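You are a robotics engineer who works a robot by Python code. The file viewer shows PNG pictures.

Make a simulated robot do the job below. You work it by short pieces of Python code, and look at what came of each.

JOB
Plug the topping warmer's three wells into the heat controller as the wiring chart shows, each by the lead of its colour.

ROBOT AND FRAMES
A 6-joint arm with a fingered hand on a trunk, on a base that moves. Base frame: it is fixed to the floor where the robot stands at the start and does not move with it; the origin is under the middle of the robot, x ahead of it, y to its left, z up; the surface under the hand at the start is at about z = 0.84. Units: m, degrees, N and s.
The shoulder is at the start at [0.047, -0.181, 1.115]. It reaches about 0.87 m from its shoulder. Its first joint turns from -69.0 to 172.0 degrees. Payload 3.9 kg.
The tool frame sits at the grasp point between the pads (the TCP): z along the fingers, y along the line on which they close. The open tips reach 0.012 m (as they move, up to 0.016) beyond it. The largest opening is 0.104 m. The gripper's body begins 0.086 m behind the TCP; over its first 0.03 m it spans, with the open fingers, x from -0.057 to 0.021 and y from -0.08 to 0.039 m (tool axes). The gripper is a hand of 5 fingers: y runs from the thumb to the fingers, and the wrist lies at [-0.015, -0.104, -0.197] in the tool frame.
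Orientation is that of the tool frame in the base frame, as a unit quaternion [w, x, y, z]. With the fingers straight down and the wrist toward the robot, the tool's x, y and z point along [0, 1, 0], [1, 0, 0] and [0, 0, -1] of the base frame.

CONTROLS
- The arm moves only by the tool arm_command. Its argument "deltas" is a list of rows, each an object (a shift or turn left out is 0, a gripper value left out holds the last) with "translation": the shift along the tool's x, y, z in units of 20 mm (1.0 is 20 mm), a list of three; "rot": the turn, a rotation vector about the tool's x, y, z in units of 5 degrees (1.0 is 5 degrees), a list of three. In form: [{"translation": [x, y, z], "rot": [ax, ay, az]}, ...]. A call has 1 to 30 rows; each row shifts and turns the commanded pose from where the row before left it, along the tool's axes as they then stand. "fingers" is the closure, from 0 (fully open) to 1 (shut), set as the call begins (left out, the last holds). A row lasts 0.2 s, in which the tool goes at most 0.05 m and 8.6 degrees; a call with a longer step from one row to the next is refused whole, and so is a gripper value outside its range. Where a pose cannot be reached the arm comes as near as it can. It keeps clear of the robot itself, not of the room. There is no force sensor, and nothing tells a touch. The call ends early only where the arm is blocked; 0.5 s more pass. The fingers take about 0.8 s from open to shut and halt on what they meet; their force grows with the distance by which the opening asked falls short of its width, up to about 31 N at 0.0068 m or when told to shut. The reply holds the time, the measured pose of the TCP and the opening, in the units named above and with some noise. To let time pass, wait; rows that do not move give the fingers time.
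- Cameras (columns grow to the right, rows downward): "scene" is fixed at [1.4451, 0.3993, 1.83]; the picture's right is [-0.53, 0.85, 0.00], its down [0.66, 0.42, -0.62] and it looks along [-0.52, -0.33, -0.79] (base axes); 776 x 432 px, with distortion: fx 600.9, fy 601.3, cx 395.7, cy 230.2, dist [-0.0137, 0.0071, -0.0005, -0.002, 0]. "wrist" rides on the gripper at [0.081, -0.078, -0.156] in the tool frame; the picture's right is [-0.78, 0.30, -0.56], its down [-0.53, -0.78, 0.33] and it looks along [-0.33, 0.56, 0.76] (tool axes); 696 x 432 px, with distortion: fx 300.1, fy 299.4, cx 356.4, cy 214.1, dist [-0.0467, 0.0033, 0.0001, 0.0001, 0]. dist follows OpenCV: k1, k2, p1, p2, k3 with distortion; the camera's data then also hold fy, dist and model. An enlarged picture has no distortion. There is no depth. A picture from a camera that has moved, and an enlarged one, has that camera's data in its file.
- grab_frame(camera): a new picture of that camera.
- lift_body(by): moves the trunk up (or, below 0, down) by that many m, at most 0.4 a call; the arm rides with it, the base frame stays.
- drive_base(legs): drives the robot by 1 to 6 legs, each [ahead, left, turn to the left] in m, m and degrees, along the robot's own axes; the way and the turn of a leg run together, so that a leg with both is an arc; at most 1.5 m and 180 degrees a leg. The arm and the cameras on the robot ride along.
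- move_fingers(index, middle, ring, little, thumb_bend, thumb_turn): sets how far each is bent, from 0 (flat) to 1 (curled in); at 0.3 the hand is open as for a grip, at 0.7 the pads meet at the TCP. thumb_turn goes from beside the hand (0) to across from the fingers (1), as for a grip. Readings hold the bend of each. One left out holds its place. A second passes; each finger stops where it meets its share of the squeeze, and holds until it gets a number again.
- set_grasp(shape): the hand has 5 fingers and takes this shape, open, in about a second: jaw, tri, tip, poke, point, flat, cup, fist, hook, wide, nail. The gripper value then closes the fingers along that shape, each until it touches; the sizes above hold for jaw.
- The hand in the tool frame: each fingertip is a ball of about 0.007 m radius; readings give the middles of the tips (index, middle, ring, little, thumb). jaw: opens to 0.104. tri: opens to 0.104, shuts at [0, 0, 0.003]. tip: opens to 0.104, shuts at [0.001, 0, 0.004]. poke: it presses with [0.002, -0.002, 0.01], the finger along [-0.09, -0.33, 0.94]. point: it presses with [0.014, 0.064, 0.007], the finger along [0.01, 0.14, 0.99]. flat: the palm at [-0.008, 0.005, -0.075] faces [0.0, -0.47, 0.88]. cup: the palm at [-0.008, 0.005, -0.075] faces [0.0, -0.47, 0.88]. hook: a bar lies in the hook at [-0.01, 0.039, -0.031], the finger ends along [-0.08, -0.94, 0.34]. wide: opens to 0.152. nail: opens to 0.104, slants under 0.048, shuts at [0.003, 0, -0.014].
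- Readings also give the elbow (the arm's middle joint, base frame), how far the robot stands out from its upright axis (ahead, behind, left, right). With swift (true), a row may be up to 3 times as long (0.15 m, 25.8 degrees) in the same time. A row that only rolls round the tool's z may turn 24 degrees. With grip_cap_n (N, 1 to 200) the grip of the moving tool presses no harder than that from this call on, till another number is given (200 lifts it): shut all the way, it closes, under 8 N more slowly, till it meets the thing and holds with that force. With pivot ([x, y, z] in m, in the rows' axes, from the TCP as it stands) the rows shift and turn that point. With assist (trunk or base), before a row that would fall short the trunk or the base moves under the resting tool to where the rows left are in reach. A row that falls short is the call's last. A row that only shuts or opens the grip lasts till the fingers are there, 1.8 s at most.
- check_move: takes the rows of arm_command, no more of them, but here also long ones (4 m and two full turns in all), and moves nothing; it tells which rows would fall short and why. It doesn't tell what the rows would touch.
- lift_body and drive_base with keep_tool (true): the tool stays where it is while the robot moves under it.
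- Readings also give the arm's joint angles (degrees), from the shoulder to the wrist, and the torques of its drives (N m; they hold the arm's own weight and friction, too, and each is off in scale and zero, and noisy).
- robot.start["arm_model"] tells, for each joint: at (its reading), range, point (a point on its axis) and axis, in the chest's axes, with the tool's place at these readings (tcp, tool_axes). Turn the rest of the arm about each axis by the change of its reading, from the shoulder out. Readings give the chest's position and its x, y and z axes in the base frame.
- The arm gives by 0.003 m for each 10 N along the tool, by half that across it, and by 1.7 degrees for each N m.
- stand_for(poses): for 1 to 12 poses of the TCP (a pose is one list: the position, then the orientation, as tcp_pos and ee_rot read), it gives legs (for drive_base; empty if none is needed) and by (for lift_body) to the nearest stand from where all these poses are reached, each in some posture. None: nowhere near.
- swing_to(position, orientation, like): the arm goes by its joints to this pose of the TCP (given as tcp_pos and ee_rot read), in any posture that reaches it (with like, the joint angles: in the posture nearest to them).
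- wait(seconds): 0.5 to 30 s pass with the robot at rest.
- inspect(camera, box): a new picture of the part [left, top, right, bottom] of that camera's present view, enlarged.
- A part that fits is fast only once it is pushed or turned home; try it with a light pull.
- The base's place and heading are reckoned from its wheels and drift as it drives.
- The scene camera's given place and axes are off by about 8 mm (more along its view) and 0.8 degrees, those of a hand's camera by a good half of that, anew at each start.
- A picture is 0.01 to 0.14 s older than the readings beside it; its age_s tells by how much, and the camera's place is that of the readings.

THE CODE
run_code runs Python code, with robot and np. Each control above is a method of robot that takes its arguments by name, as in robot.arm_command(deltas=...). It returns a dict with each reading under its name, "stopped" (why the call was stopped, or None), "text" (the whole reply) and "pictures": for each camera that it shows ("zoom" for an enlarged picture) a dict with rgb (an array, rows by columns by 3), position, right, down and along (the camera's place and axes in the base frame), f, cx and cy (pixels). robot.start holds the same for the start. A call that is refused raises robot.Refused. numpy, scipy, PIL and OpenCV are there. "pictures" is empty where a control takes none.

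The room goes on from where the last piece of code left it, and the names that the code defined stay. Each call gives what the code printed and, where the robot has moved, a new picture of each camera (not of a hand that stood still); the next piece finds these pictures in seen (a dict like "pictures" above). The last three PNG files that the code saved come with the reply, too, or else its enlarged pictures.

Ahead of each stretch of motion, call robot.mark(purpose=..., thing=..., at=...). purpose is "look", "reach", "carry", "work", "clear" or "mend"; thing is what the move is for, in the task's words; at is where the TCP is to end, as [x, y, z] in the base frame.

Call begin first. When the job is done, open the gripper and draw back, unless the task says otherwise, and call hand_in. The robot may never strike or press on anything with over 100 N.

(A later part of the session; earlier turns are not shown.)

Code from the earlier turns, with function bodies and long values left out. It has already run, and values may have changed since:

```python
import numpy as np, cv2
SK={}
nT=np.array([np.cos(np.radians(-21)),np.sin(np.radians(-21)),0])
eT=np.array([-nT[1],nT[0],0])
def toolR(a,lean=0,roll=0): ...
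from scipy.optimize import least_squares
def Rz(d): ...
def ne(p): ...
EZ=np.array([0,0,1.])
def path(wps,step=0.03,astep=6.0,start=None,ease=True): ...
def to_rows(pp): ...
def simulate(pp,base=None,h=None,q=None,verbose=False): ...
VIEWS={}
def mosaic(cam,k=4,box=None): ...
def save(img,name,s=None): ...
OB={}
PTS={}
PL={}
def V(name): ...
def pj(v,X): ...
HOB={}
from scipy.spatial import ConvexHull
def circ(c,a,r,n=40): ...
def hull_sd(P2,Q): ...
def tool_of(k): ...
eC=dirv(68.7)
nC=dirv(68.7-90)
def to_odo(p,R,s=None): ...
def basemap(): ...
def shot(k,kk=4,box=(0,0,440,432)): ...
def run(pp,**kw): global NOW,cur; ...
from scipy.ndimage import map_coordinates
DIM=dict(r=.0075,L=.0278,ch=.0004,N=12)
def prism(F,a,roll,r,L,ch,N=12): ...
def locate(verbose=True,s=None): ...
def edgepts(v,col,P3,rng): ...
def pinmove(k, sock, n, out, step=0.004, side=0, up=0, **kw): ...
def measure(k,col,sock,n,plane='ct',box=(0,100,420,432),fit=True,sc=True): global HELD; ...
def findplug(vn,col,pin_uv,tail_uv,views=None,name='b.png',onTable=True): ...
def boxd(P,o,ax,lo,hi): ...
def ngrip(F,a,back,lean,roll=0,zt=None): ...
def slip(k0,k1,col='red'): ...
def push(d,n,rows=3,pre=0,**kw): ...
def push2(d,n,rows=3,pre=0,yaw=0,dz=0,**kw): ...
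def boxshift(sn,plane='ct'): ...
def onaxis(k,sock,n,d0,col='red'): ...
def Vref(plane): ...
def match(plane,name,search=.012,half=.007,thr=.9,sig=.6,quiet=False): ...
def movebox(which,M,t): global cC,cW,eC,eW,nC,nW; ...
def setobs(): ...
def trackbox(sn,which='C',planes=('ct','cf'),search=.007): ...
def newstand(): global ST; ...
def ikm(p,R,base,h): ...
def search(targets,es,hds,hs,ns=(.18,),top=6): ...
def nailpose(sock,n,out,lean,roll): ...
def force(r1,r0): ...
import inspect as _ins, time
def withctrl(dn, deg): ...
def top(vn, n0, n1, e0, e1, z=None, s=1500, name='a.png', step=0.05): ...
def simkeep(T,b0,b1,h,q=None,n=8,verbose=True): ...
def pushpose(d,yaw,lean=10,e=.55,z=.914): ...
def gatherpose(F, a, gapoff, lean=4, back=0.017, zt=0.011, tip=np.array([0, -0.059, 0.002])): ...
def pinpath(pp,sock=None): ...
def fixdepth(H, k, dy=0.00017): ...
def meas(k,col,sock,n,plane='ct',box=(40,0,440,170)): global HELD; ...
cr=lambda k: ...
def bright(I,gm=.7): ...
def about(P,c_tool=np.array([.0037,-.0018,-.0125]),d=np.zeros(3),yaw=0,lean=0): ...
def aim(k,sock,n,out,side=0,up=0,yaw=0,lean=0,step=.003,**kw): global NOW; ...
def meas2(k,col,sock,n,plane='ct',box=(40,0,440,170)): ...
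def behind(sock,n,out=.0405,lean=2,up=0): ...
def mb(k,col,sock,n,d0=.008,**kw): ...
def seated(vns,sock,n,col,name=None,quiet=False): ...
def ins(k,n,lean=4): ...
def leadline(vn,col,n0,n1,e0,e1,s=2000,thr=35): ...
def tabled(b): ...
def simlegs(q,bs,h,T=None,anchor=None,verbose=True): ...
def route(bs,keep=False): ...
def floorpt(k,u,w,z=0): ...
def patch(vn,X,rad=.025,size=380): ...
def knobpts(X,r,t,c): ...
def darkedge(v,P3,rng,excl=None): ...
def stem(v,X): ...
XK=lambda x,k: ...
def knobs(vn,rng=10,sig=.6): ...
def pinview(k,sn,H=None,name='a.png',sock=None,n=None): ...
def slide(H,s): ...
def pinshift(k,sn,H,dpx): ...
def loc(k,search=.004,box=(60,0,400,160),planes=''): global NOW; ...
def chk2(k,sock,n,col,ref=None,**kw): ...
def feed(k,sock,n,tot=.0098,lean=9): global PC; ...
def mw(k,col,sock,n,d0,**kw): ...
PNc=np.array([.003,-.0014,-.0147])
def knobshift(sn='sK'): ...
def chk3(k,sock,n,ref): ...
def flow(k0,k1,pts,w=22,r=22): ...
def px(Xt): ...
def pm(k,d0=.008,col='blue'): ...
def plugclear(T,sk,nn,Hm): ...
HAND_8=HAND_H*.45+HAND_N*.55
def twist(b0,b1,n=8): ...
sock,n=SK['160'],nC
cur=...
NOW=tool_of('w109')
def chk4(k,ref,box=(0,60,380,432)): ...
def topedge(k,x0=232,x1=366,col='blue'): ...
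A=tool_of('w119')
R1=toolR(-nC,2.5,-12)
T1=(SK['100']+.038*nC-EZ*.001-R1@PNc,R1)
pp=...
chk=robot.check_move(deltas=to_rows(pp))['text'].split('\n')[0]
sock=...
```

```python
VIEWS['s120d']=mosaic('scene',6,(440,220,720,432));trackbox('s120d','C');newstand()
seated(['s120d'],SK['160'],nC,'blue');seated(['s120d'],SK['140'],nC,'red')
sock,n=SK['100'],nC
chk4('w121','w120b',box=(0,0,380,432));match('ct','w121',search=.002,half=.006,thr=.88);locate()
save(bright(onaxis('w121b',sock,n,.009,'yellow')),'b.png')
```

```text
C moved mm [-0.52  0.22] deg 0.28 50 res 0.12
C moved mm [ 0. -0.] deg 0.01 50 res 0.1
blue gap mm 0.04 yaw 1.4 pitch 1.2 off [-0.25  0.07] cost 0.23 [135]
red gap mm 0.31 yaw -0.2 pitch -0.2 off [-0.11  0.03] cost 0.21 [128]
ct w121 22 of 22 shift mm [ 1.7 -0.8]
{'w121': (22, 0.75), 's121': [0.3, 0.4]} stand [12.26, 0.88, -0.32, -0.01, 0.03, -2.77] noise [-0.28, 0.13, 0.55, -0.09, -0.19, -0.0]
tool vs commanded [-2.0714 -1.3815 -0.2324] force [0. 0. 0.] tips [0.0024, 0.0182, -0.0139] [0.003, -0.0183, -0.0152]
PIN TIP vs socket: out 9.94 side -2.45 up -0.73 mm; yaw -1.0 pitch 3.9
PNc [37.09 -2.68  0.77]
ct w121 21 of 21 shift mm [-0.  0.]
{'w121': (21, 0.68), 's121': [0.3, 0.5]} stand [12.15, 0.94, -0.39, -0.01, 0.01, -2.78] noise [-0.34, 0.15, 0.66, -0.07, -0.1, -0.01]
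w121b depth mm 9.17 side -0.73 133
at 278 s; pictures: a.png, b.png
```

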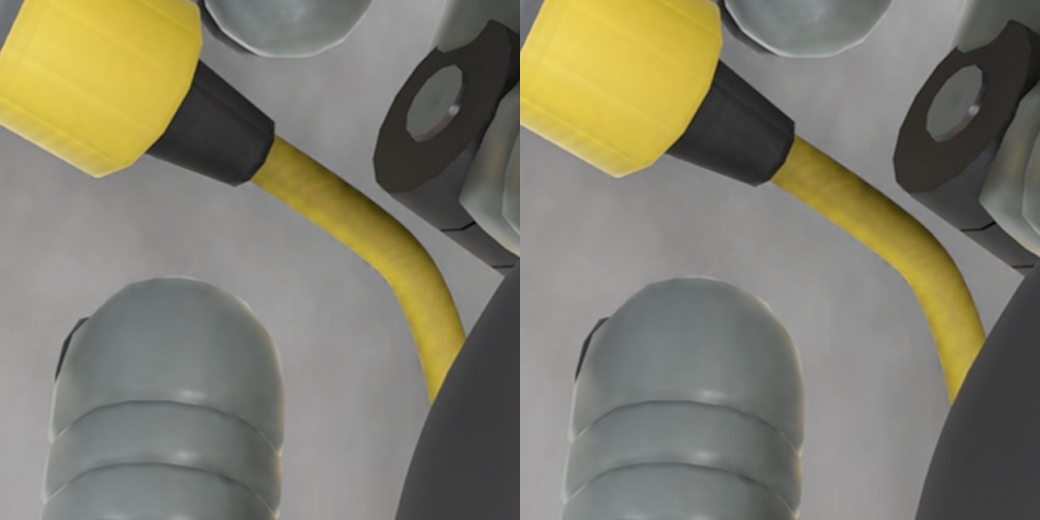

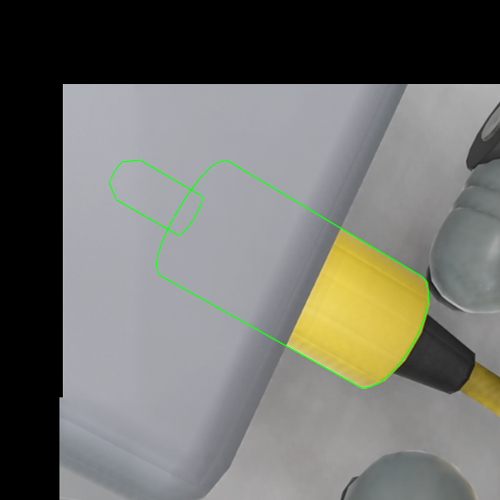

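```python
robot.mark(purpose='work',thing='press the yellow plug home in 100 F',at=to_odo(NOW[0]-n*.0093,NOW[1])[0].tolist())
A=(NOW[0]+eC*.0015-EZ*.0013,NOW[1])
run([NOW,A,A],fingers=1.0,grip_cap_n=6)
r_free=cur
pp=[A]+[(A[0]-n*d_+EZ*z_,A[1]) for d_,z_ in ((.002,.0003),(.004,.0012),(.006,.0022),(.0078,.003),(.0092,.0034))]
run(pp)
chk4('w122','w121b',box=(0,0,380,432));match('ct','w122',search=.002,half=.006,thr=.88);locate()
save(bright(onaxis('w122b',sock,n,.009,'yellow')),'b.png')
```

```text
{'stopped': None, 'time_s': 279.0, 'tcp_pos': [0.8803, 0.2275, 0.8624], 'ee_rot': [-0.047, 0.24, 0.965, -0.097], 'opening': 0.0048, 'bend': [0.75, 0.93, 0.95, 0.96, 0.5, 1.0], 'joint angles': [47.2, 24.9, 0.0, 57.1, -7.7, -106.0, 99.4], 'robot x, y, heading': [1.4068, -0.2905, -179.4], 'chest position': [1.4215, -0.2845, 1.2083]}
tips [[0.0038, 0.0066, -0.0133], [-0.0078, -0.0038, -0.047], [-0.0247, -0.0067, -0.0554], [-0.0357, -0.0094, -0.062], [0.0033, -0.0123, -0.015]]
torques [11.69, 7.27, -0.49, 7.4, -1.07, -0.06, 0.07]
miss mm [-2.2522 -0.5917  0.0258] [-0.0531  0.1354  0.0097]
{'stopped': None, 'time_s': 280.5, 'tcp_pos': [0.876, 0.229, 0.8642], 'ee_rot': [-0.045, 0.243, 0.964, -0.096], 'opening': 0.0014, 'bend': [0.76, 1.0, 1.0, 1.0, 0.5, 1.0], 'joint angles': [49.4, 24.6, 0.0, 53.4, -8.6, -104.7, 99.0], 'robot x, y, heading': [1.4069, -0.2906, -179.5], 'chest position': [1.4233, -0.285, 1.2078]}
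tips [[0.0038, 0.0067, -0.0135], [-0.0081, -0.0025, -0.0576], [-0.0244, -0.0068, -0.0639], [-0.0356, -0.0071, -0.0686], [0.0017, -0.0114, -0.0161]]
torques [15.19, 8.15, -0.77, 9.33, -1.43, 1.88, 0.24]
miss mm [ 1.4785 -3.5103 -1.5737] [-0.0379 -0.1422 -0.3328]
ct w122 21 of 21 shift mm [-0.5  0.1]
{'w121': (21, 0.64), 'w122': (21, 0.64), 's121': [0.3, 0.6], 's122': [0.2, 0.3, 0.3, 0.2]} stand [12.23, 1.26, -0.32, -0.02, 0.03, -2.77] noise [0.22, -0.36, -0.1, -0.09, -0.15, -0.02]
tool vs commanded [ 2.1027 -3.4339 -1.8292] force [-8.9  0.5  2. ] tips [0.0038, 0.0067, -0.0135] [0.0017, -0.0114, -0.0161]
PIN TIP vs socket: out 5.32 side -0.55 up -0.37 mm; yaw -1.2 pitch 3.6
PNc [32.47 -0.86  1.26]
ct w122 21 of 21 shift mm [-0.1 -0.2]
{'w121': (21, 0.63), 'w122': (21, 0.61), 's121': [0.3, 0.6], 's122': [0.2, 0.3, 0.2, 0.2]} stand [12.24, 1.28, -0.31, -0.03, 0.03, -2.76] noise [0.24, -0.37, -0.11, -0.1, -0.14, -0.04]
w122b depth mm 8.62 side -0.30 150
at 281 s; pictures: scene, wrist, a.png, b.png
```

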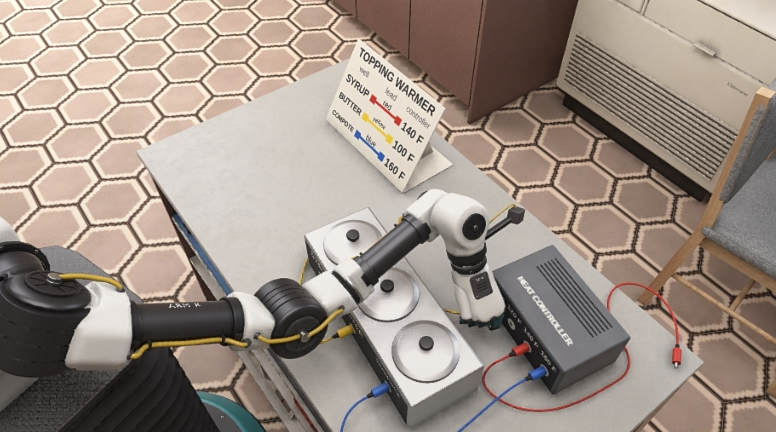

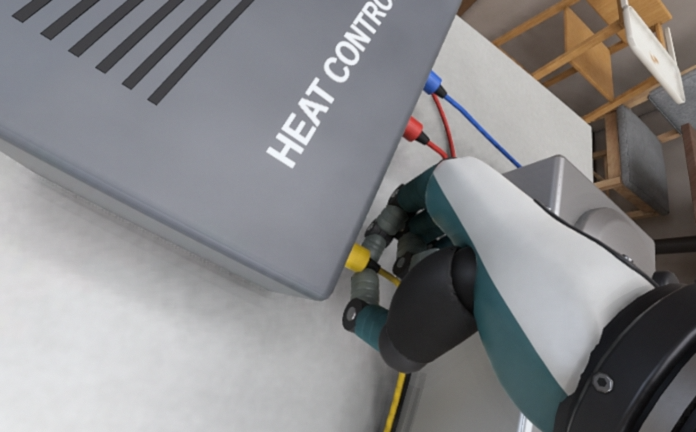

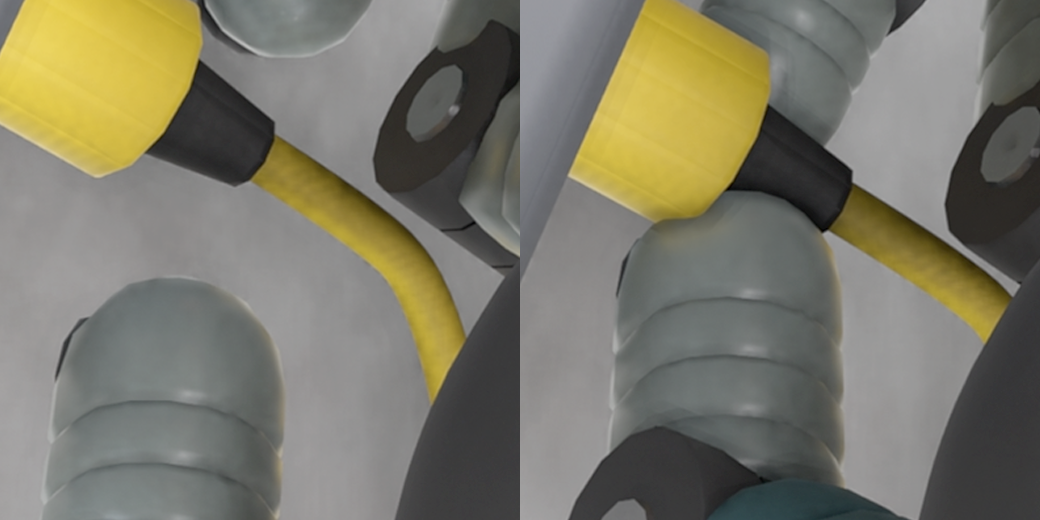

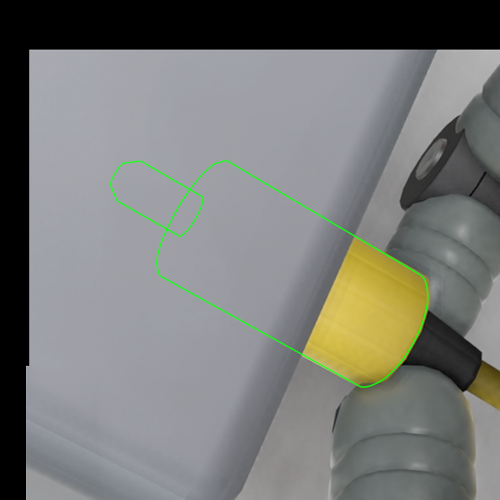

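```python
A=NOW
run([A]+[(A[0]-n*d_+EZ*z_+eC*s_,A[1]) for d_,z_,s_ in ((.0011,0,.0002),(.0022,0,.0004))])
chk4('w123','w122b',box=(0,0,380,432));match('ct','w123',search=.002,half=.006,thr=.88)
for k in [k for k in HOB if k[1]=='w123']:HOB.pop(k)
locate();P=tool_of('w123');d=P[0]+P[1]@PNc-sock;print(d@n,d@eC,d[2])
save(bright(onaxis('w123b',sock,n,.009,'yellow')),'b.png')
for k in ('w120','w121','w122','w123'):
    try: onaxis(k+'b',sock,n,.009,'yellow')
    except Exception as ex: print(ex)
```

```text
{'stopped': None, 'time_s': 281.4, 'tcp_pos': [0.8732, 0.2301, 0.8635], 'ee_rot': [-0.045, 0.243, 0.964, -0.096], 'opening': 0.0014, 'bend': [0.76, 1.0, 1.0, 1.0, 0.5, 1.0], 'joint angles': [50.0, 24.5, 0.0, 52.2, -8.9, -104.0, 99.0], 'robot x, y, heading': [1.4068, -0.2905, -179.4], 'chest position': [1.4231, -0.2851, 1.2078]}
tips [[0.0038, 0.0067, -0.0135], [-0.0083, -0.0017, -0.059], [-0.0259, -0.0039, -0.0664], [-0.0366, -0.0061, -0.0712], [0.0017, -0.0114, -0.0161]]
torques [15.09, 8.27, -0.4, 9.27, -1.42, 1.9, 0.2]
miss mm [ 0.5422 -3.4123 -2.1617] [-0.0568 -0.1196 -0.3085]
ct w123 20 of 20 shift mm [ 0.7 -0.5]
{'w122': (21, 0.63), 'w123': (20, 1.05), 's121': [0.4, 0.6], 's122': [0.3, 0.4, 0.2, 0.2], 's123': [5.3, 5.3, 5.1]} stand [12.38, 1.22, -0.16, -0.07, 0.03, -2.54] noise [0.94, 0.68, -0.31, -0.06, -0.04, -0.48]
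tool vs commanded [ 3.9871 -4.8269 -1.7431] force [-8.9  0.5  1.8] tips [0.0038, 0.0067, -0.0135] [0.0017, -0.0114, -0.0161]
PIN TIP vs socket: out 5.37 side -0.71 up -0.42 mm; yaw -0.6 pitch 3.4
PNc [32.51 -0.71  1.33]
ct w123 20 of 20 shift mm [0. 0.]
{'w121': (21, 0.59), 'w122': (21, 0.64), 'w123': (20, 0.62), 's121': [0.5, 0.6], 's122': [0.3, 0.4, 0.3, 0.2]} stand [12.51, 1.22, -0.29, -0.03, 0.06, -2.51] noise [1.15, 1.07, 0.27, 0.23, -0.26, -0.37]
0.03223340275602815 -0.00014262231838802758 0.00038375915860500154
w123b depth mm 9.05 side 0.05 141
w120b depth mm 8.99 side -0.89 130
w121b depth mm 9.14 side -0.75 133
w122b depth mm 8.60 side -0.31 150
w123b depth mm 9.05 side 0.05 141
at 281 s; pictures: scene, wrist, a.png, b.png
```

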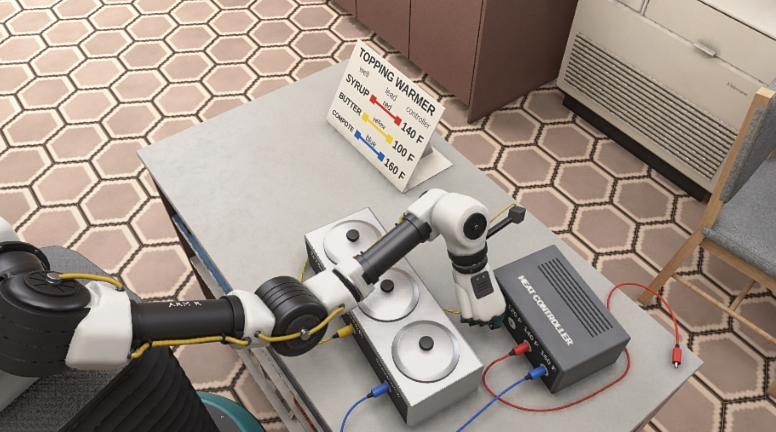

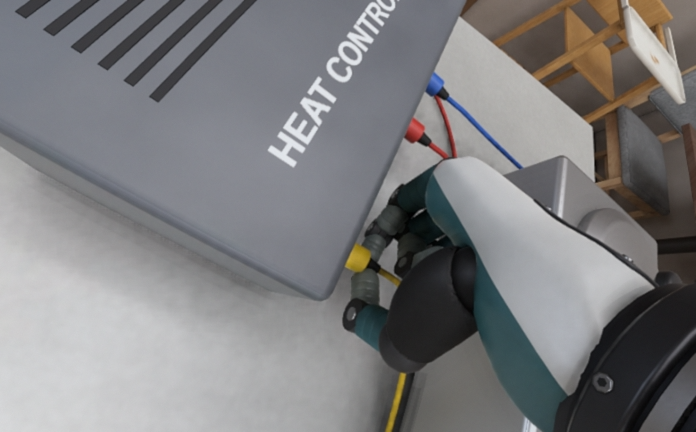

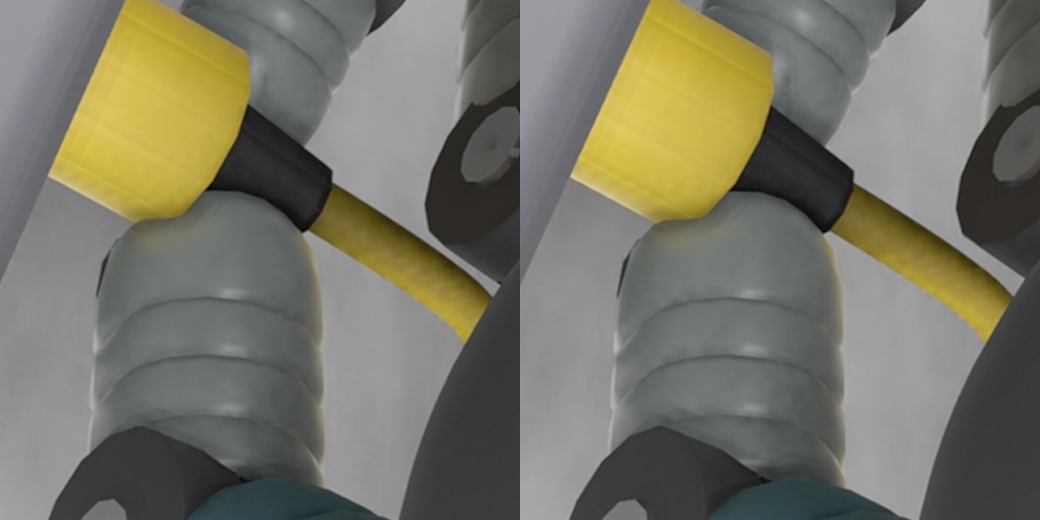

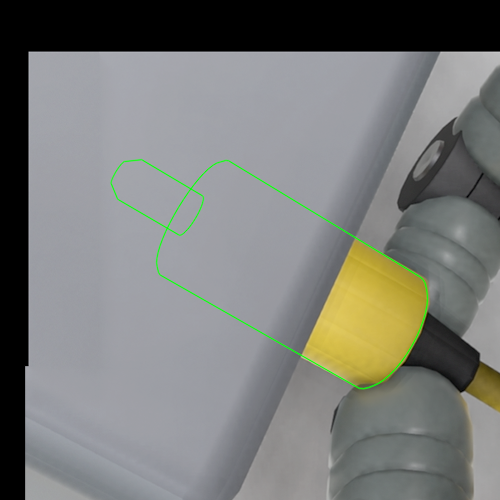

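```python
for k in [k for k in OB if k[0]=='w123']:OB.pop(k)
locate(False)
VIEWS['s123d']=mosaic('scene',6,(440,220,720,432));trackbox('s123d','C');newstand();sock,n=SK['100'],nC
A=NOW
run([A]+[(A[0]+n*d_+(-EZ*.0012+eC*.0012)*min(1,d_/.006),A[1]) for d_ in (.003,.006,.0095)])
chk4('w124','w123b',box=(0,0,380,432));match('ct','w124',search=.002,half=.006,thr=.88);locate()
save(bright(onaxis('w124b',sock,n,.009,'yellow')),'b.png')
VIEWS['s124d']=mosaic('scene',6,(440,220,720,432));trackbox('s124d','C')
```

```text
C moved mm [-1.19 -0.27] deg -0.73 49 res 0.13
C moved mm [-0. -0.] deg -0.01 50 res 0.1
{'stopped': None, 'time_s': 282.6, 'tcp_pos': [0.8777, 0.2285, 0.863], 'ee_rot': [-0.048, 0.24, 0.965, -0.097], 'opening': 0.0005, 'bend': [0.76, 1.0, 1.0, 1.0, 0.5, 1.0], 'joint angles': [47.9, 25.0, 0.0, 56.2, -7.9, -105.7, 99.1], 'robot x, y, heading': [1.4066, -0.2904, -179.4], 'chest position': [1.4197, -0.284, 1.2087]}
tips [[0.0027, 0.0032, -0.014], [-0.0079, -0.0032, -0.0579], [-0.0259, -0.0039, -0.0664], [-0.0366, -0.0061, -0.0712], [0.0033, -0.0109, -0.0154]]
torques [11.77, 9.57, -0.47, 7.05, -1.4, -0.67, -0.1]
miss mm [-3.8062 -1.3738 -1.4634] [-0.0392  0.2671  0.0229]
ct w124 22 of 22 shift mm [0.1 0.7]
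{'w124': (22, 0.7), 's124': [0.2, 0.3, 0.2]} stand [11.62, 1.06, 0.11, 0.0, 0.03, -2.68] noise [0.1, -0.04, -0.2, 0.01, -0.14, 0.03]
tool vs commanded [-3.2717 -1.2652 -1.2022] force [3.4 0.8 1.6] tips [0.0027, 0.0032, -0.014] [0.0033, -0.0109, -0.0154]
PIN TIP vs socket: out 9.18 side 1.09 up -0.84 mm; yaw -0.2 pitch 3.9
PNc [36.33  1.25  0.7 ]
ct w124 22 of 22 shift mm [ 0. -0.]
{'w124': (22, 0.63), 's124': [0.2, 0.3, 0.2]} stand [11.66, 1.12, 0.16, -0.01, 0.03, -2.64] noise [0.13, -0.06, -0.27, -0.03, -0.15, 0.01]
w124b depth mm 8.41 side 0.73 138
C moved mm [-0. -0.] deg -0.00 50 res 0.1
C moved mm [-0. -0.] deg 0.00 50 res 0.1
at 283 s; pictures: scene, wrist, a.png, b.png
```

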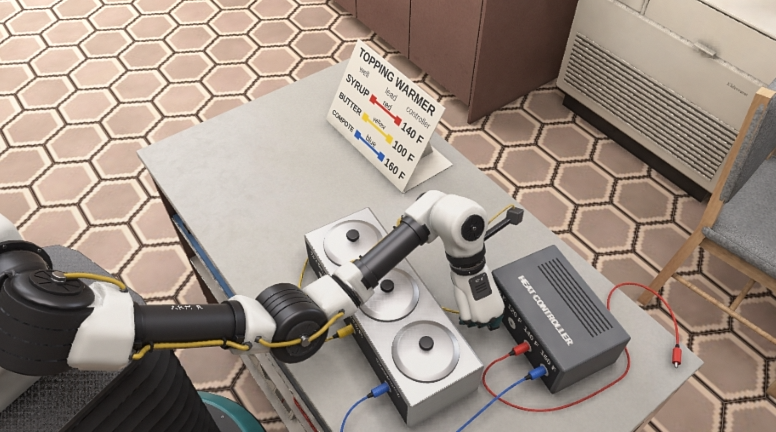

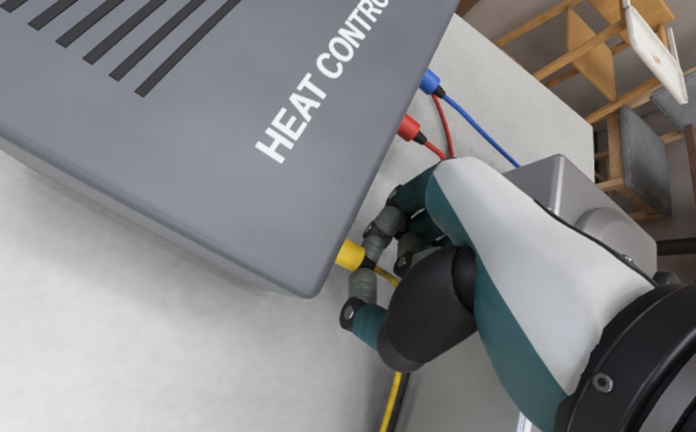

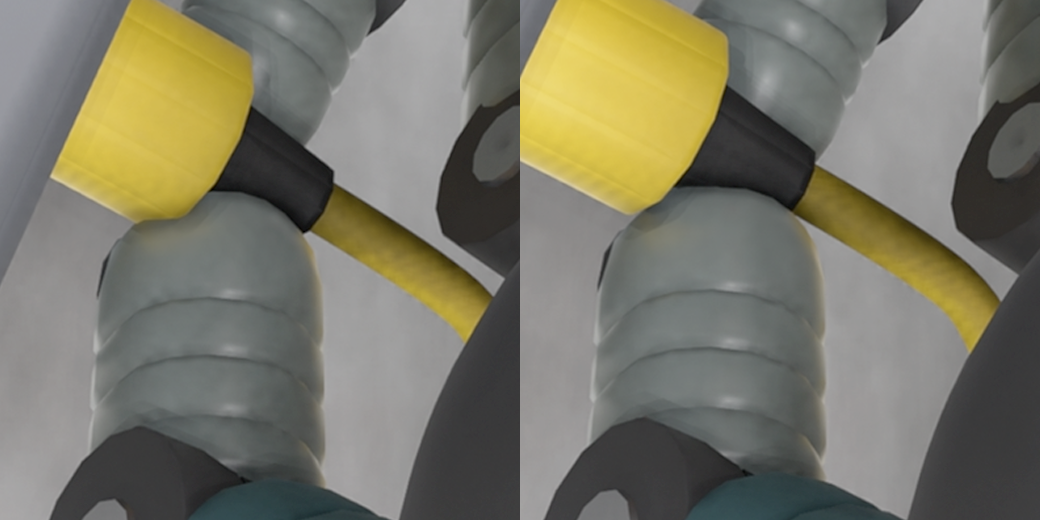

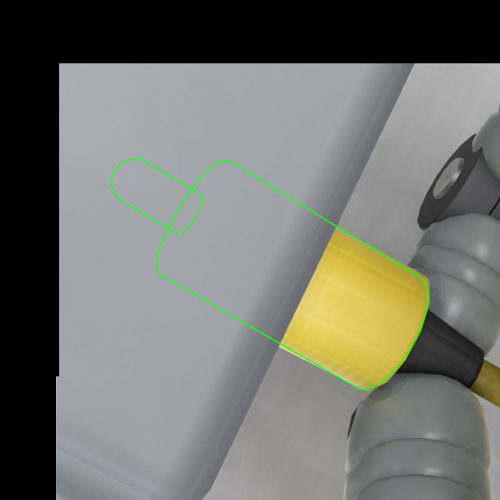

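```python
shot('w124c',6,(320,40,480,290))
for sk,col in (('100','yellow'),('140','red'),('160','blue')):
    onaxis('w124c',SK[sk],nC,.009,col)
    seated(['w124c'],SK[sk],nC,col,name=col+'.png')
```

```text
w124c depth mm 8.41 side 0.73 139
yellow gap mm 0.36 yaw -1.8 pitch -4.6 off [-0.48 -0.07] cost 0.25 [155]
w124c depth mm 8.89 side -0.04 150
red gap mm 0.28 yaw 0.2 pitch -1.0 off [-0.23 -0.11] cost 0.37 [119]
w124c depth mm 9.16 side -1.02 152
blue gap mm 0.36 yaw 0.6 pitch 0.7 off [-0.16 -0.17] cost 0.25 [111]
at 283 s; pictures: yellow.png, red.png, blue.png
```

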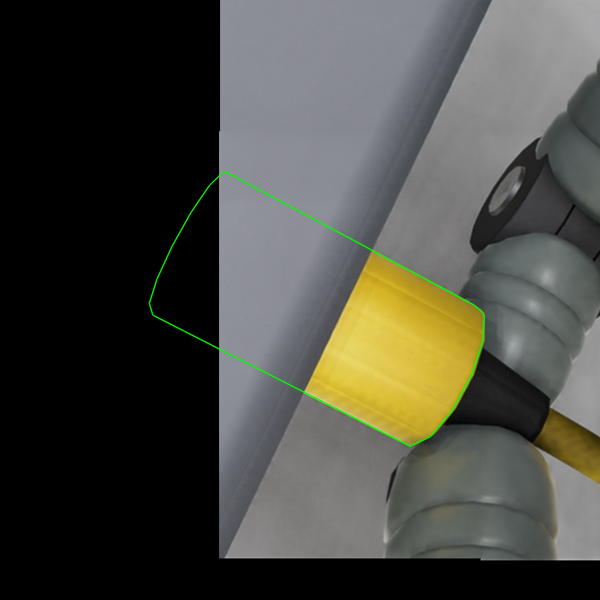

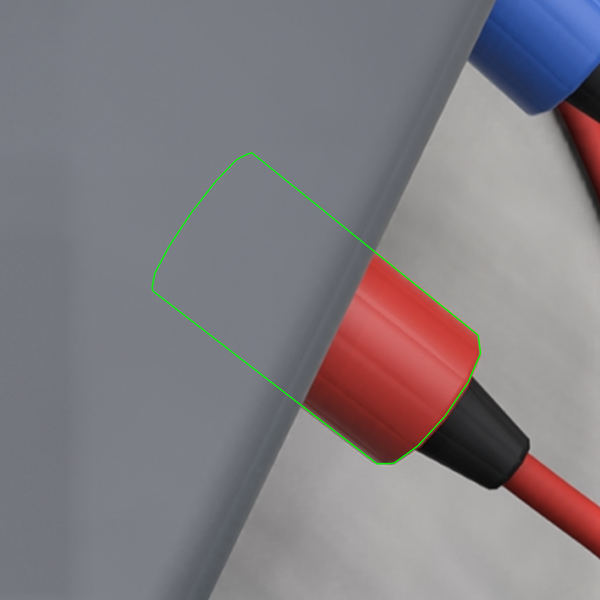

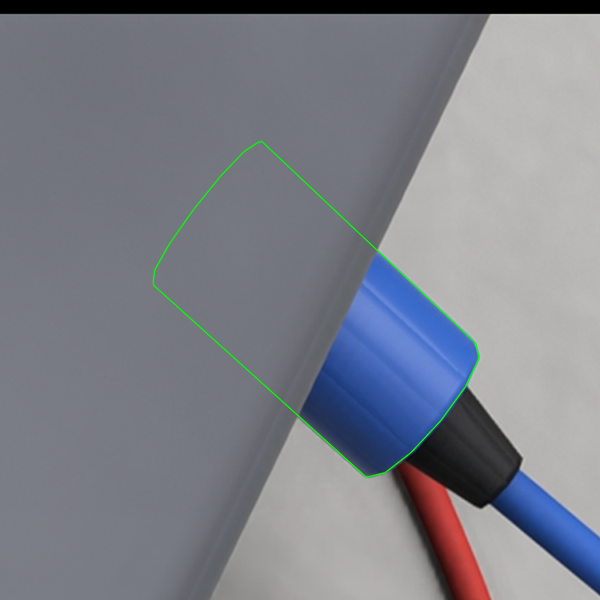

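```python
# box poses at the time of each picture: undo the last slide for w120..w122
def fitrear(k,sock,n,x0,dims,fitdims=False,show=None):
    v=V(k);e_=np.cross(EZ,n)
    def un(x):
        a=-n+x[1]*e_+x[2]*EZ;a/=np.linalg.norm(a);return sock-.003*n-a*(.003+x[0]),a
    def mods(x,d):
        F,a=un(x);return prism(F,a,x[3],d[0],d[1],DIM['ch']),np.vstack([circ(F-a*.028,a,d[2],24),circ(F-a*d[4],a,d[3],24)])
    G=cv2.GaussianBlur(v['rgb'].astype(np.float32).max(2),(0,0),.8);x=np.array(x0,float);d=np.array(dims,float)
    for rng,c in((14,4),(7,2),(4,1),(3,.5)):
        Pb,Pt=mods(x,d);E=edgepts(v,'yellow',Pb,rng);Ub=pj(v,Pb);Ut=pj(v,Pt);Hh=Ut[ConvexHull(Ut).vertices];cc=Hh.mean(0);Eb=[]
        for A_,B_ in zip(Hh,np.roll(Hh,-1,0)):
            l=np.linalg.norm(B_-A_);nn=np.array([(B_-A_)[1],-(B_-A_)[0]])/l;nn*=np.sign(nn@(A_-cc))
            for s in (np.arange(int(l/2)+1)+.5)/(int(l/2)+1):
                p=A_+(B_-A_)*s
                if hull_sd(Ub,p[None])[0]<4:continue
                ts=np.arange(-rng-3,rng+3.01,.25);Q=p+ts[:,None]*nn;pr=map_coordinates(G,[Q[:,1],Q[:,0]],order=1,mode='nearest');dd=np.log(pr[4:]+5)-np.log(pr[:-4]+5);tt=ts[2:-2];i=np.argmax(np.where(np.abs(tt)<=rng,dd,-9))
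                if dd[i]>.06:w=np.maximum(dd-.5*dd[i],0)*(np.abs(tt-tt[i])<2.5);Eb.append(p+nn*(w@tt)/w.sum())
        Eb=np.array(Eb)
        def res(y):
            x_,d_=(np.r_[x[:3],y[0]],y[1:]) if fitdims else (y,d);Pb,Pt=mods(x_,d_);e=np.r_[hull_sd(pj(v,Pb),E),hull_sd(pj(v,Pt),Eb)];return np.sign(e)*np.sqrt(c*c*np.log1p((e/c)**2))
        if fitdims:y=least_squares(res,np.r_[x[3],d],x_scale=[.1]+[.001]*5).x;x[3]=y[0];d=y[1:]
        else:x=least_squares(res,x,x_scale=[.001,.03,.03,.1]).x
    Pb,Pt=mods(x,d);r1=np.median(np.abs(hull_sd(pj(v,Pb),E)));r2=np.median(np.abs(hull_sd(pj(v,Pt),Eb)))
    print(k,'gap %.2f yaw %.1f pitch %.1f roll %.0f'%(x[0]*1000,np.degrees(x[1]),np.degrees(x[2]),np.degrees(x[3])),np.round(d*1000,2),len(E),len(Eb),round(r1,2),round(r2,2))
    I=v['rgb'].copy()
    for P3 in(Pb,Pt):U=pj(v,P3);cv2.polylines(I,[np.round(U[ConvexHull(U).vertices]*16).astype(np.int32)],True,(0,255,0),1,cv2.LINE_AA,4)
    for q_ in Eb:cv2.circle(I,(int(q_[0]),int(q_[1])),1,(255,0,255),-1)
    c0=pj(v,sock+.03*n)[0].astype(int);return x,d,cv2.resize(I[max(c0[1]-150,0):c0[1]+150,c0[0]-150:c0[0]+150],(500,500))
Rb=Rz(.74);cb=np.mean([PTS[k] for k in PL['ct']['names']+PL['cf']['names']],0);dsh=(nT*1.19+eT*.27)/1000
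sock_old=Rb@(SK['100']-cb)+cb+dsh;n_old=Rb@nC;print(ne(sock_old),ne(SK['100']))
best=None
for ro in (0,.13,.26,.39):
    x,d,I0=fitrear('w121b',sock_old,n_old,[.00065,np.radians(-.8),np.radians(3.2),ro],[.0074,.0279,.0048,.003,.0375],True)
```

```text
[0.7097 0.5414 0.8771] [0.7073 0.5407 0.8771]
w121b gap 0.65 yaw -0.8 pitch 3.2 roll -40 [ 6.72 28.33  5.11  3.65 38.04] 100 71 0.09 0.13
w121b gap 0.65 yaw -0.8 pitch 3.2 roll 20 [ 6.72 28.33  5.11  3.65 38.04] 100 71 0.09 0.13
w121b gap 0.65 yaw -0.8 pitch 3.2 roll 45 [ 6.64 28.4   5.11  3.65 38.04] 107 71 0.09 0.13
w121b gap 0.65 yaw -0.8 pitch 3.2 roll 50 [ 6.72 28.33  5.11  3.65 38.04] 100 71 0.09 0.13
at 283 s; pictures: none, as the robot has not moved
```

```python
ims=[I0]
for k,(s_,n_) in (('w122b',(sock_old,n_old)),('w124b',(SK['100'],nC))):
    x2,_,I=fitrear(k,s_,n_,[.0005,0,0,x[3]],d);ims.append(I)
save(bright(np.hstack(ims)),'a.png')
```

```text
w122b gap 0.47 yaw 1.6 pitch -1.6 roll 29 [ 6.72 28.33  5.11  3.65 38.04] 74 72 0.3 0.72
w124b gap 0.50 yaw -0.3 pitch -2.5 roll 26 [ 6.72 28.33  5.11  3.65 38.04] 83 71 0.24 0.82
at 283 s; pictures: a.png
```

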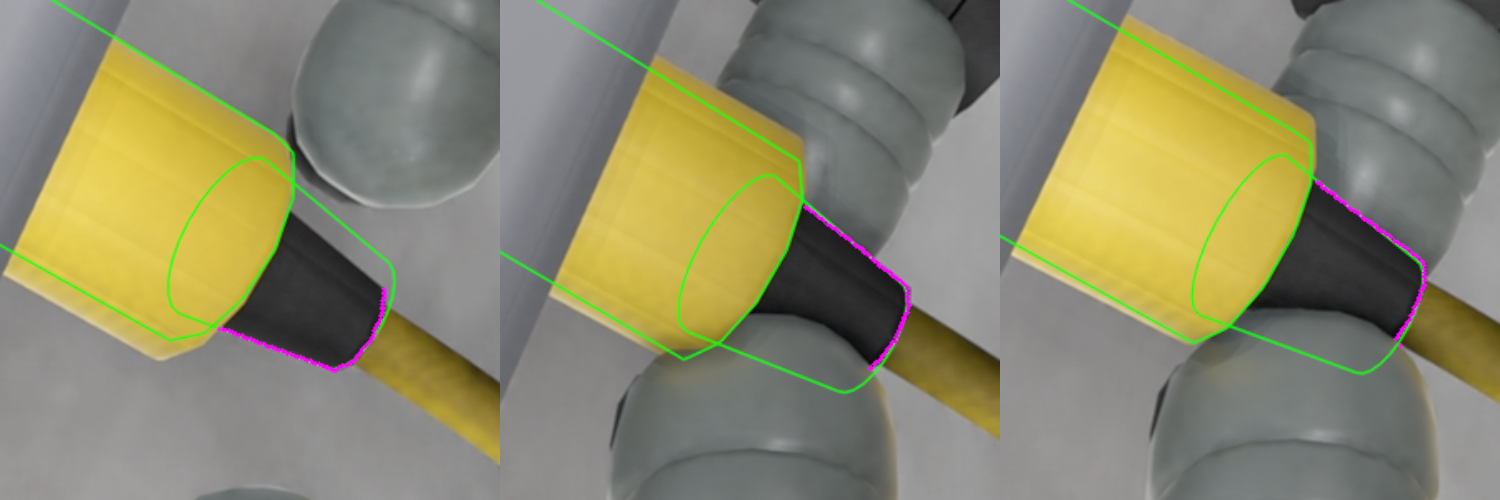

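```python
src=_ins.getsource(fitrear).replace("(np.r_[x[:3],y[0]],y[1:]) if fitdims","(np.r_[x[0],y[-1],x[2],y[0]],y[1:-1]) if fitdims").replace("np.r_[x[3],d],x_scale=[.1]+[.001]*5).x;x[3]=y[0];d=y[1:]","np.r_[x[3],d,x[1]],x_scale=[.1]+[.001]*5+[.03]).x;x[3]=y[0];d=y[1:-1];x[1]=y[-1]")
exec(src)
for ro in (0,.13,.26,.39):
    x,d,I0=fitrear('w121b',sock_old,n_old,[.00065,np.radians(.8),np.radians(3.2),ro],[.0074,.0279,.0042,.0026,.038],True)
ims=[I0]
for k,(s_,n_) in (('w122b',(sock_old,n_old)),('w124b',(SK['100'],nC))):
    for ro in (-.13,.13,0): x2,_,I=fitrear(k,s_,n_,[.0005,0,-.02,x[3]+ro],d)
    ims.append(I)
save(bright(np.hstack(ims)),'a.png')
```

```text
w121b gap 0.65 yaw 0.4 pitch 3.2 roll -4 [ 7.48 28.02  4.4   2.83 38.27] 187 107 0.49 0.42
w121b gap 0.65 yaw 0.4 pitch 3.2 roll 26 [ 7.48 28.02  4.4   2.83 38.27] 188 107 0.46 0.41
w121b gap 0.65 yaw 0.4 pitch 3.2 roll 26 [ 7.49 28.02  4.4   2.82 38.27] 188 107 0.46 0.41
w121b gap 0.65 yaw 0.4 pitch 3.2 roll 26 [ 7.48 28.02  4.42  2.79 38.29] 188 107 0.45 0.37
w122b gap 0.35 yaw 1.3 pitch -2.4 roll 34 [ 7.48 28.02  4.42  2.79 38.29] 163 69 0.45 2.75
w122b gap 0.35 yaw 1.3 pitch -2.4 roll 34 [ 7.48 28.02  4.42  2.79 38.29] 163 69 0.45 2.75
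w122b gap 0.36 yaw 1.0 pitch -2.5 roll 26 [ 7.48 28.02  4.42  2.79 38.29] 161 72 0.48 1.05
w124b gap 0.47 yaw -0.9 pitch -2.9 roll 34 [ 7.48 28.02  4.42  2.79 38.29] 194 78 0.47 2.71
w124b gap 0.47 yaw -0.9 pitch -2.9 roll 34 [ 7.48 28.02  4.42  2.79 38.29] 194 78 0.47 2.72
w124b gap 0.47 yaw -0.9 pitch -2.9 roll 34 [ 7.48 28.02  4.42  2.79 38.29] 194 78 0.47 2.72
at 283 s; pictures: a.png
```

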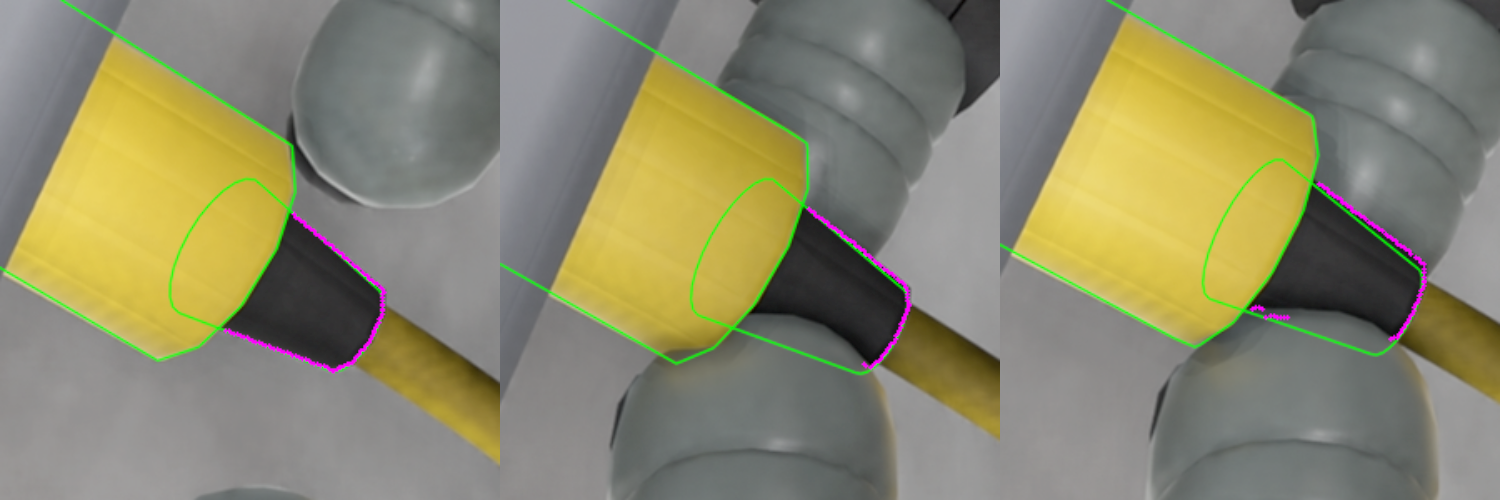

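```python
A=NOW
Bp=A[0]-n*.009-eC*.00145-EZ*.0002
pp=[A,(A[0]-n*.003-eC*.0008-EZ*.0009,A[1]),(A[0]-n*.006-eC*.0012-EZ*.0007,A[1]),(Bp,A[1]),(Bp,A[1]),(Bp+n*.003-EZ*.0007+eC*.0003,A[1]),(Bp+n*.0055-EZ*.0013+eC*.0006,A[1])]
run(pp)
chk4('w125','w124b',box=(0,0,380,432));match('ct','w125',search=.002,half=.006,thr=.88);locate()
x2,_,I=fitrear('w125b',SK['100'],nC,[.0005,0,0,x[3]],d);save(bright(I),'b.png');onaxis('w125b',sock,n,.009,'yellow')
VIEWS['s125d']=mosaic('scene',6,(440,220,720,432));trackbox('s125d','C')
```

```text
{'stopped': None, 'time_s': 284.3, 'tcp_pos': [0.8765, 0.228, 0.8631], 'ee_rot': [-0.047, 0.24, 0.965, -0.096], 'opening': 0.0, 'bend': [0.76, 1.0, 1.0, 1.0, 0.5, 1.0], 'joint angles': [48.5, 24.8, 0.0, 54.9, -8.2, -104.9, 99.1], 'robot x, y, heading': [1.4066, -0.2905, -179.4], 'chest position': [1.4189, -0.2847, 1.2083]}
tips [[0.0027, 0.0032, -0.014], [-0.0081, -0.0024, -0.0592], [-0.0259, -0.0039, -0.0664], [-0.0366, -0.0061, -0.0712], [0.0031, -0.0095, -0.0163]]
torques [12.04, 9.55, -0.47, 7.91, -1.44, -0.14, 0.04]
miss mm [-2.0153 -3.094   0.5772] [0.0571 0.1229 0.1519]
ct w125 21 of 21 shift mm [0.8 0.1]
{'w124': (22, 0.62), 'w125': (21, 0.8), 's124': [0.2, 0.3, 0.2], 's125': [1.0, 1.1, 1.0]} stand [11.79, 1.53, -0.1, -0.02, 0.04, -2.67] noise [-0.26, -0.36, 0.76, -0.14, -0.08, -0.02]
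tool vs commanded [-1.632  -1.8583 -0.4346] force [0.6 1.2 1.8] tips [0.0027, 0.0032, -0.014] [0.0031, -0.0095, -0.0163]
PIN TIP vs socket: out 7.39 side 0.61 up -1.57 mm; yaw -0.3 pitch 3.9
PNc [34.54  0.74 -0.04]
ct w125 21 of 21 shift mm [-0.1 -0.1]
{'w124': (22, 0.63), 'w125': (21, 0.64), 's124': [0.2, 0.3, 0.2], 's125': [0.8, 0.9, 0.8]} stand [11.8, 1.58, -0.07, -0.03, 0.04, -2.65] noise [-0.19, -0.39, 0.71, -0.17, -0.1, -0.06]
w125b gap 0.60 yaw -2.1 pitch -3.1 roll 26 [ 7.48 28.02  4.42  2.79 38.29] 188 77 0.4 1.02
w125b depth mm 8.25 side 1.13 116
C moved mm [-0.  0.] deg -0.00 50 res 0.1
C moved mm [ 0. -0.] deg -0.00 50 res 0.1
at 284 s; pictures: scene, wrist, a.png, b.png
```

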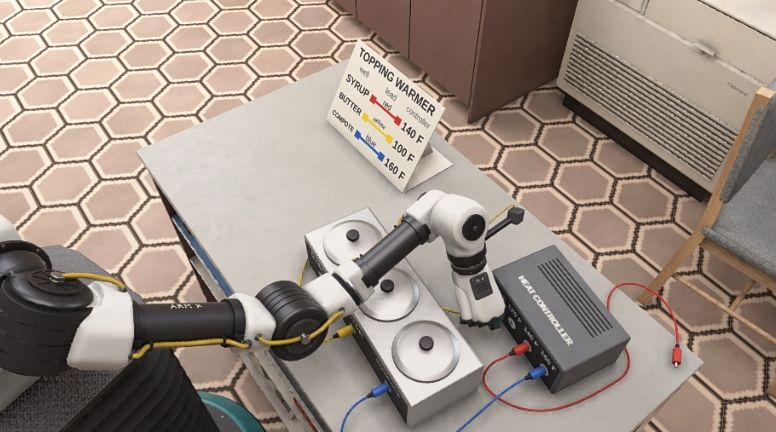

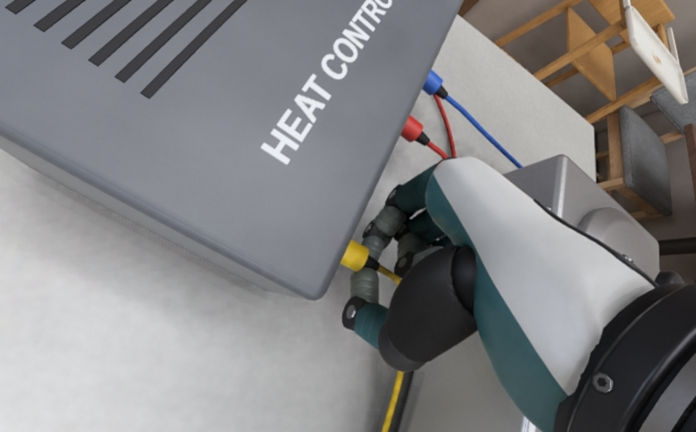

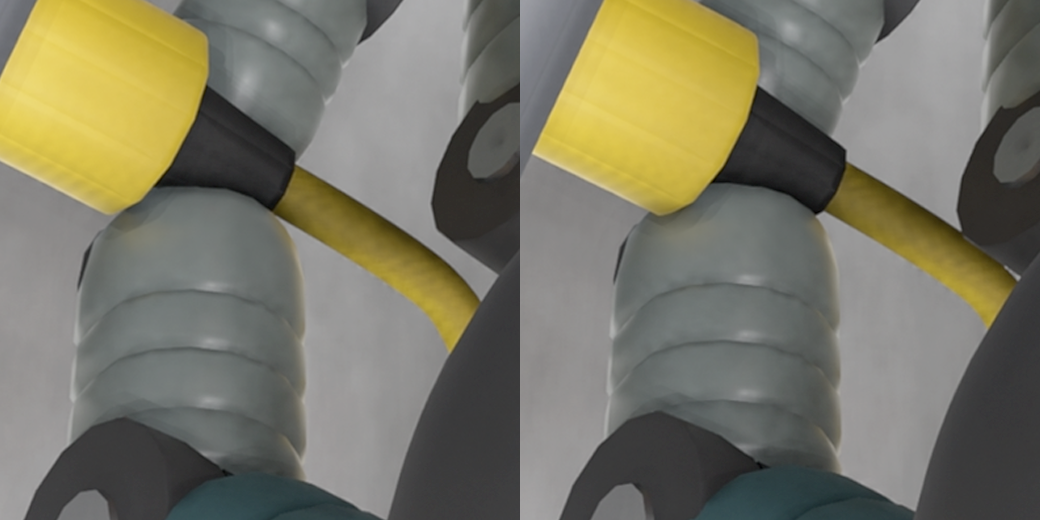

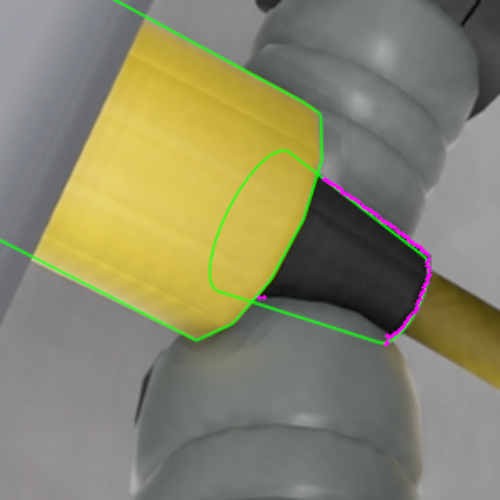

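```python
run([NOW,(NOW[0]+n*.002,NOW[1])],fingers=.80)
chk4('w126','w125b',box=(0,0,380,432));match('ct','w126',search=.002,half=.006,thr=.88);locate()
x2,_,I=fitrear('w126b',SK['100'],nC,[.0005,0,0,x[3]],d);save(bright(I),'b.png');onaxis('w126b',sock,n,.009,'yellow')
shot('w126c',6,(320,40,480,290))
for sk,col in (('100','yellow'),('140','red'),('160','blue')):
    onaxis('w126c',SK[sk],nC,.009,col);seated(['w126c'],SK[sk],nC,col)
```

```text
{'stopped': None, 'time_s': 284.9, 'tcp_pos': [0.8782, 0.2287, 0.8632], 'ee_rot': [-0.047, 0.24, 0.965, -0.096], 'opening': 0.0182, 'bend': [0.72, 0.94, 0.97, 0.98, 0.5, 1.0], 'joint angles': [48.1, 24.9, 0.0, 55.6, -8.1, -105.3, 99.2], 'robot x, y, heading': [1.4067, -0.2905, -179.4], 'chest position': [1.4194, -0.2847, 1.2084]}
tips [[0.0031, 0.0165, -0.0139], [-0.0087, -0.0043, -0.0487], [-0.0253, -0.0075, -0.0574], [-0.0359, -0.0072, -0.0645], [0.0023, -0.0171, -0.0147]]
torques [12.31, 8.23, -0.6, 6.55, -1.07, -0.03, -0.04]
miss mm [-1.8815 -0.998   0.485 ] [0.0313 0.1336 0.1408]
ct w126 22 of 22 shift mm [ 1.3 -0. ]
{'w125': (21, 0.65), 'w126': (22, 0.82), 's124': [0.2, 0.3, 0.2], 's125': [0.8, 0.9, 0.9], 's126': [0.4, 0.5, 0.3]} stand [11.61, 1.22, -0.01, -0.05, 0.06, -2.71] noise [-0.2, 0.31, -0.56, -0.2, -0.15, 0.06]
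tool vs commanded [-1.5308 -1.4652 -0.1241] force [ 0.2  0.4 -0.6] tips [0.0031, 0.0165, -0.0139] [0.0023, -0.0171, -0.0147]
PIN TIP vs socket: out 9.30 side 1.03 up -1.22 mm; yaw -0.3 pitch 3.9
PNc [36.45  1.14  0.28]
ct w126 23 of 23 shift mm [-0.  0.]
{'w125': (21, 0.64), 'w126': (23, 0.73), 's124': [0.2, 0.3, 0.2], 's125': [0.8, 0.9, 0.8], 's126': [0.5, 0.5, 0.3]} stand [11.61, 1.24, -0.01, -0.06, 0.06, -2.69] noise [-0.16, 0.32, -0.58, -0.21, -0.15, 0.03]
w126b gap 0.67 yaw -0.9 pitch -1.5 roll 27 [ 7.48 28.02  4.42  2.79 38.29] 177 114 0.62 0.38
w126b depth mm 8.42 side 0.36 150
w126c depth mm 8.42 side 0.37 149
yellow gap mm 0.48 yaw -1.5 pitch -3.4 off [-0.6 -0.1] cost 0.29 [152]
w126c depth mm 8.88 side -0.22 149
red gap mm 0.17 yaw 1.5 pitch -2.2 off [-0.28 -0.15] cost 0.36 [119]
w126c depth mm 9.18 side -1.25 154
blue gap mm 0.38 yaw 0.6 pitch 0.7 off [-0.26 -0.28] cost 0.29 [111]
at 285 s; pictures: scene, wrist, a.png, b.png
```

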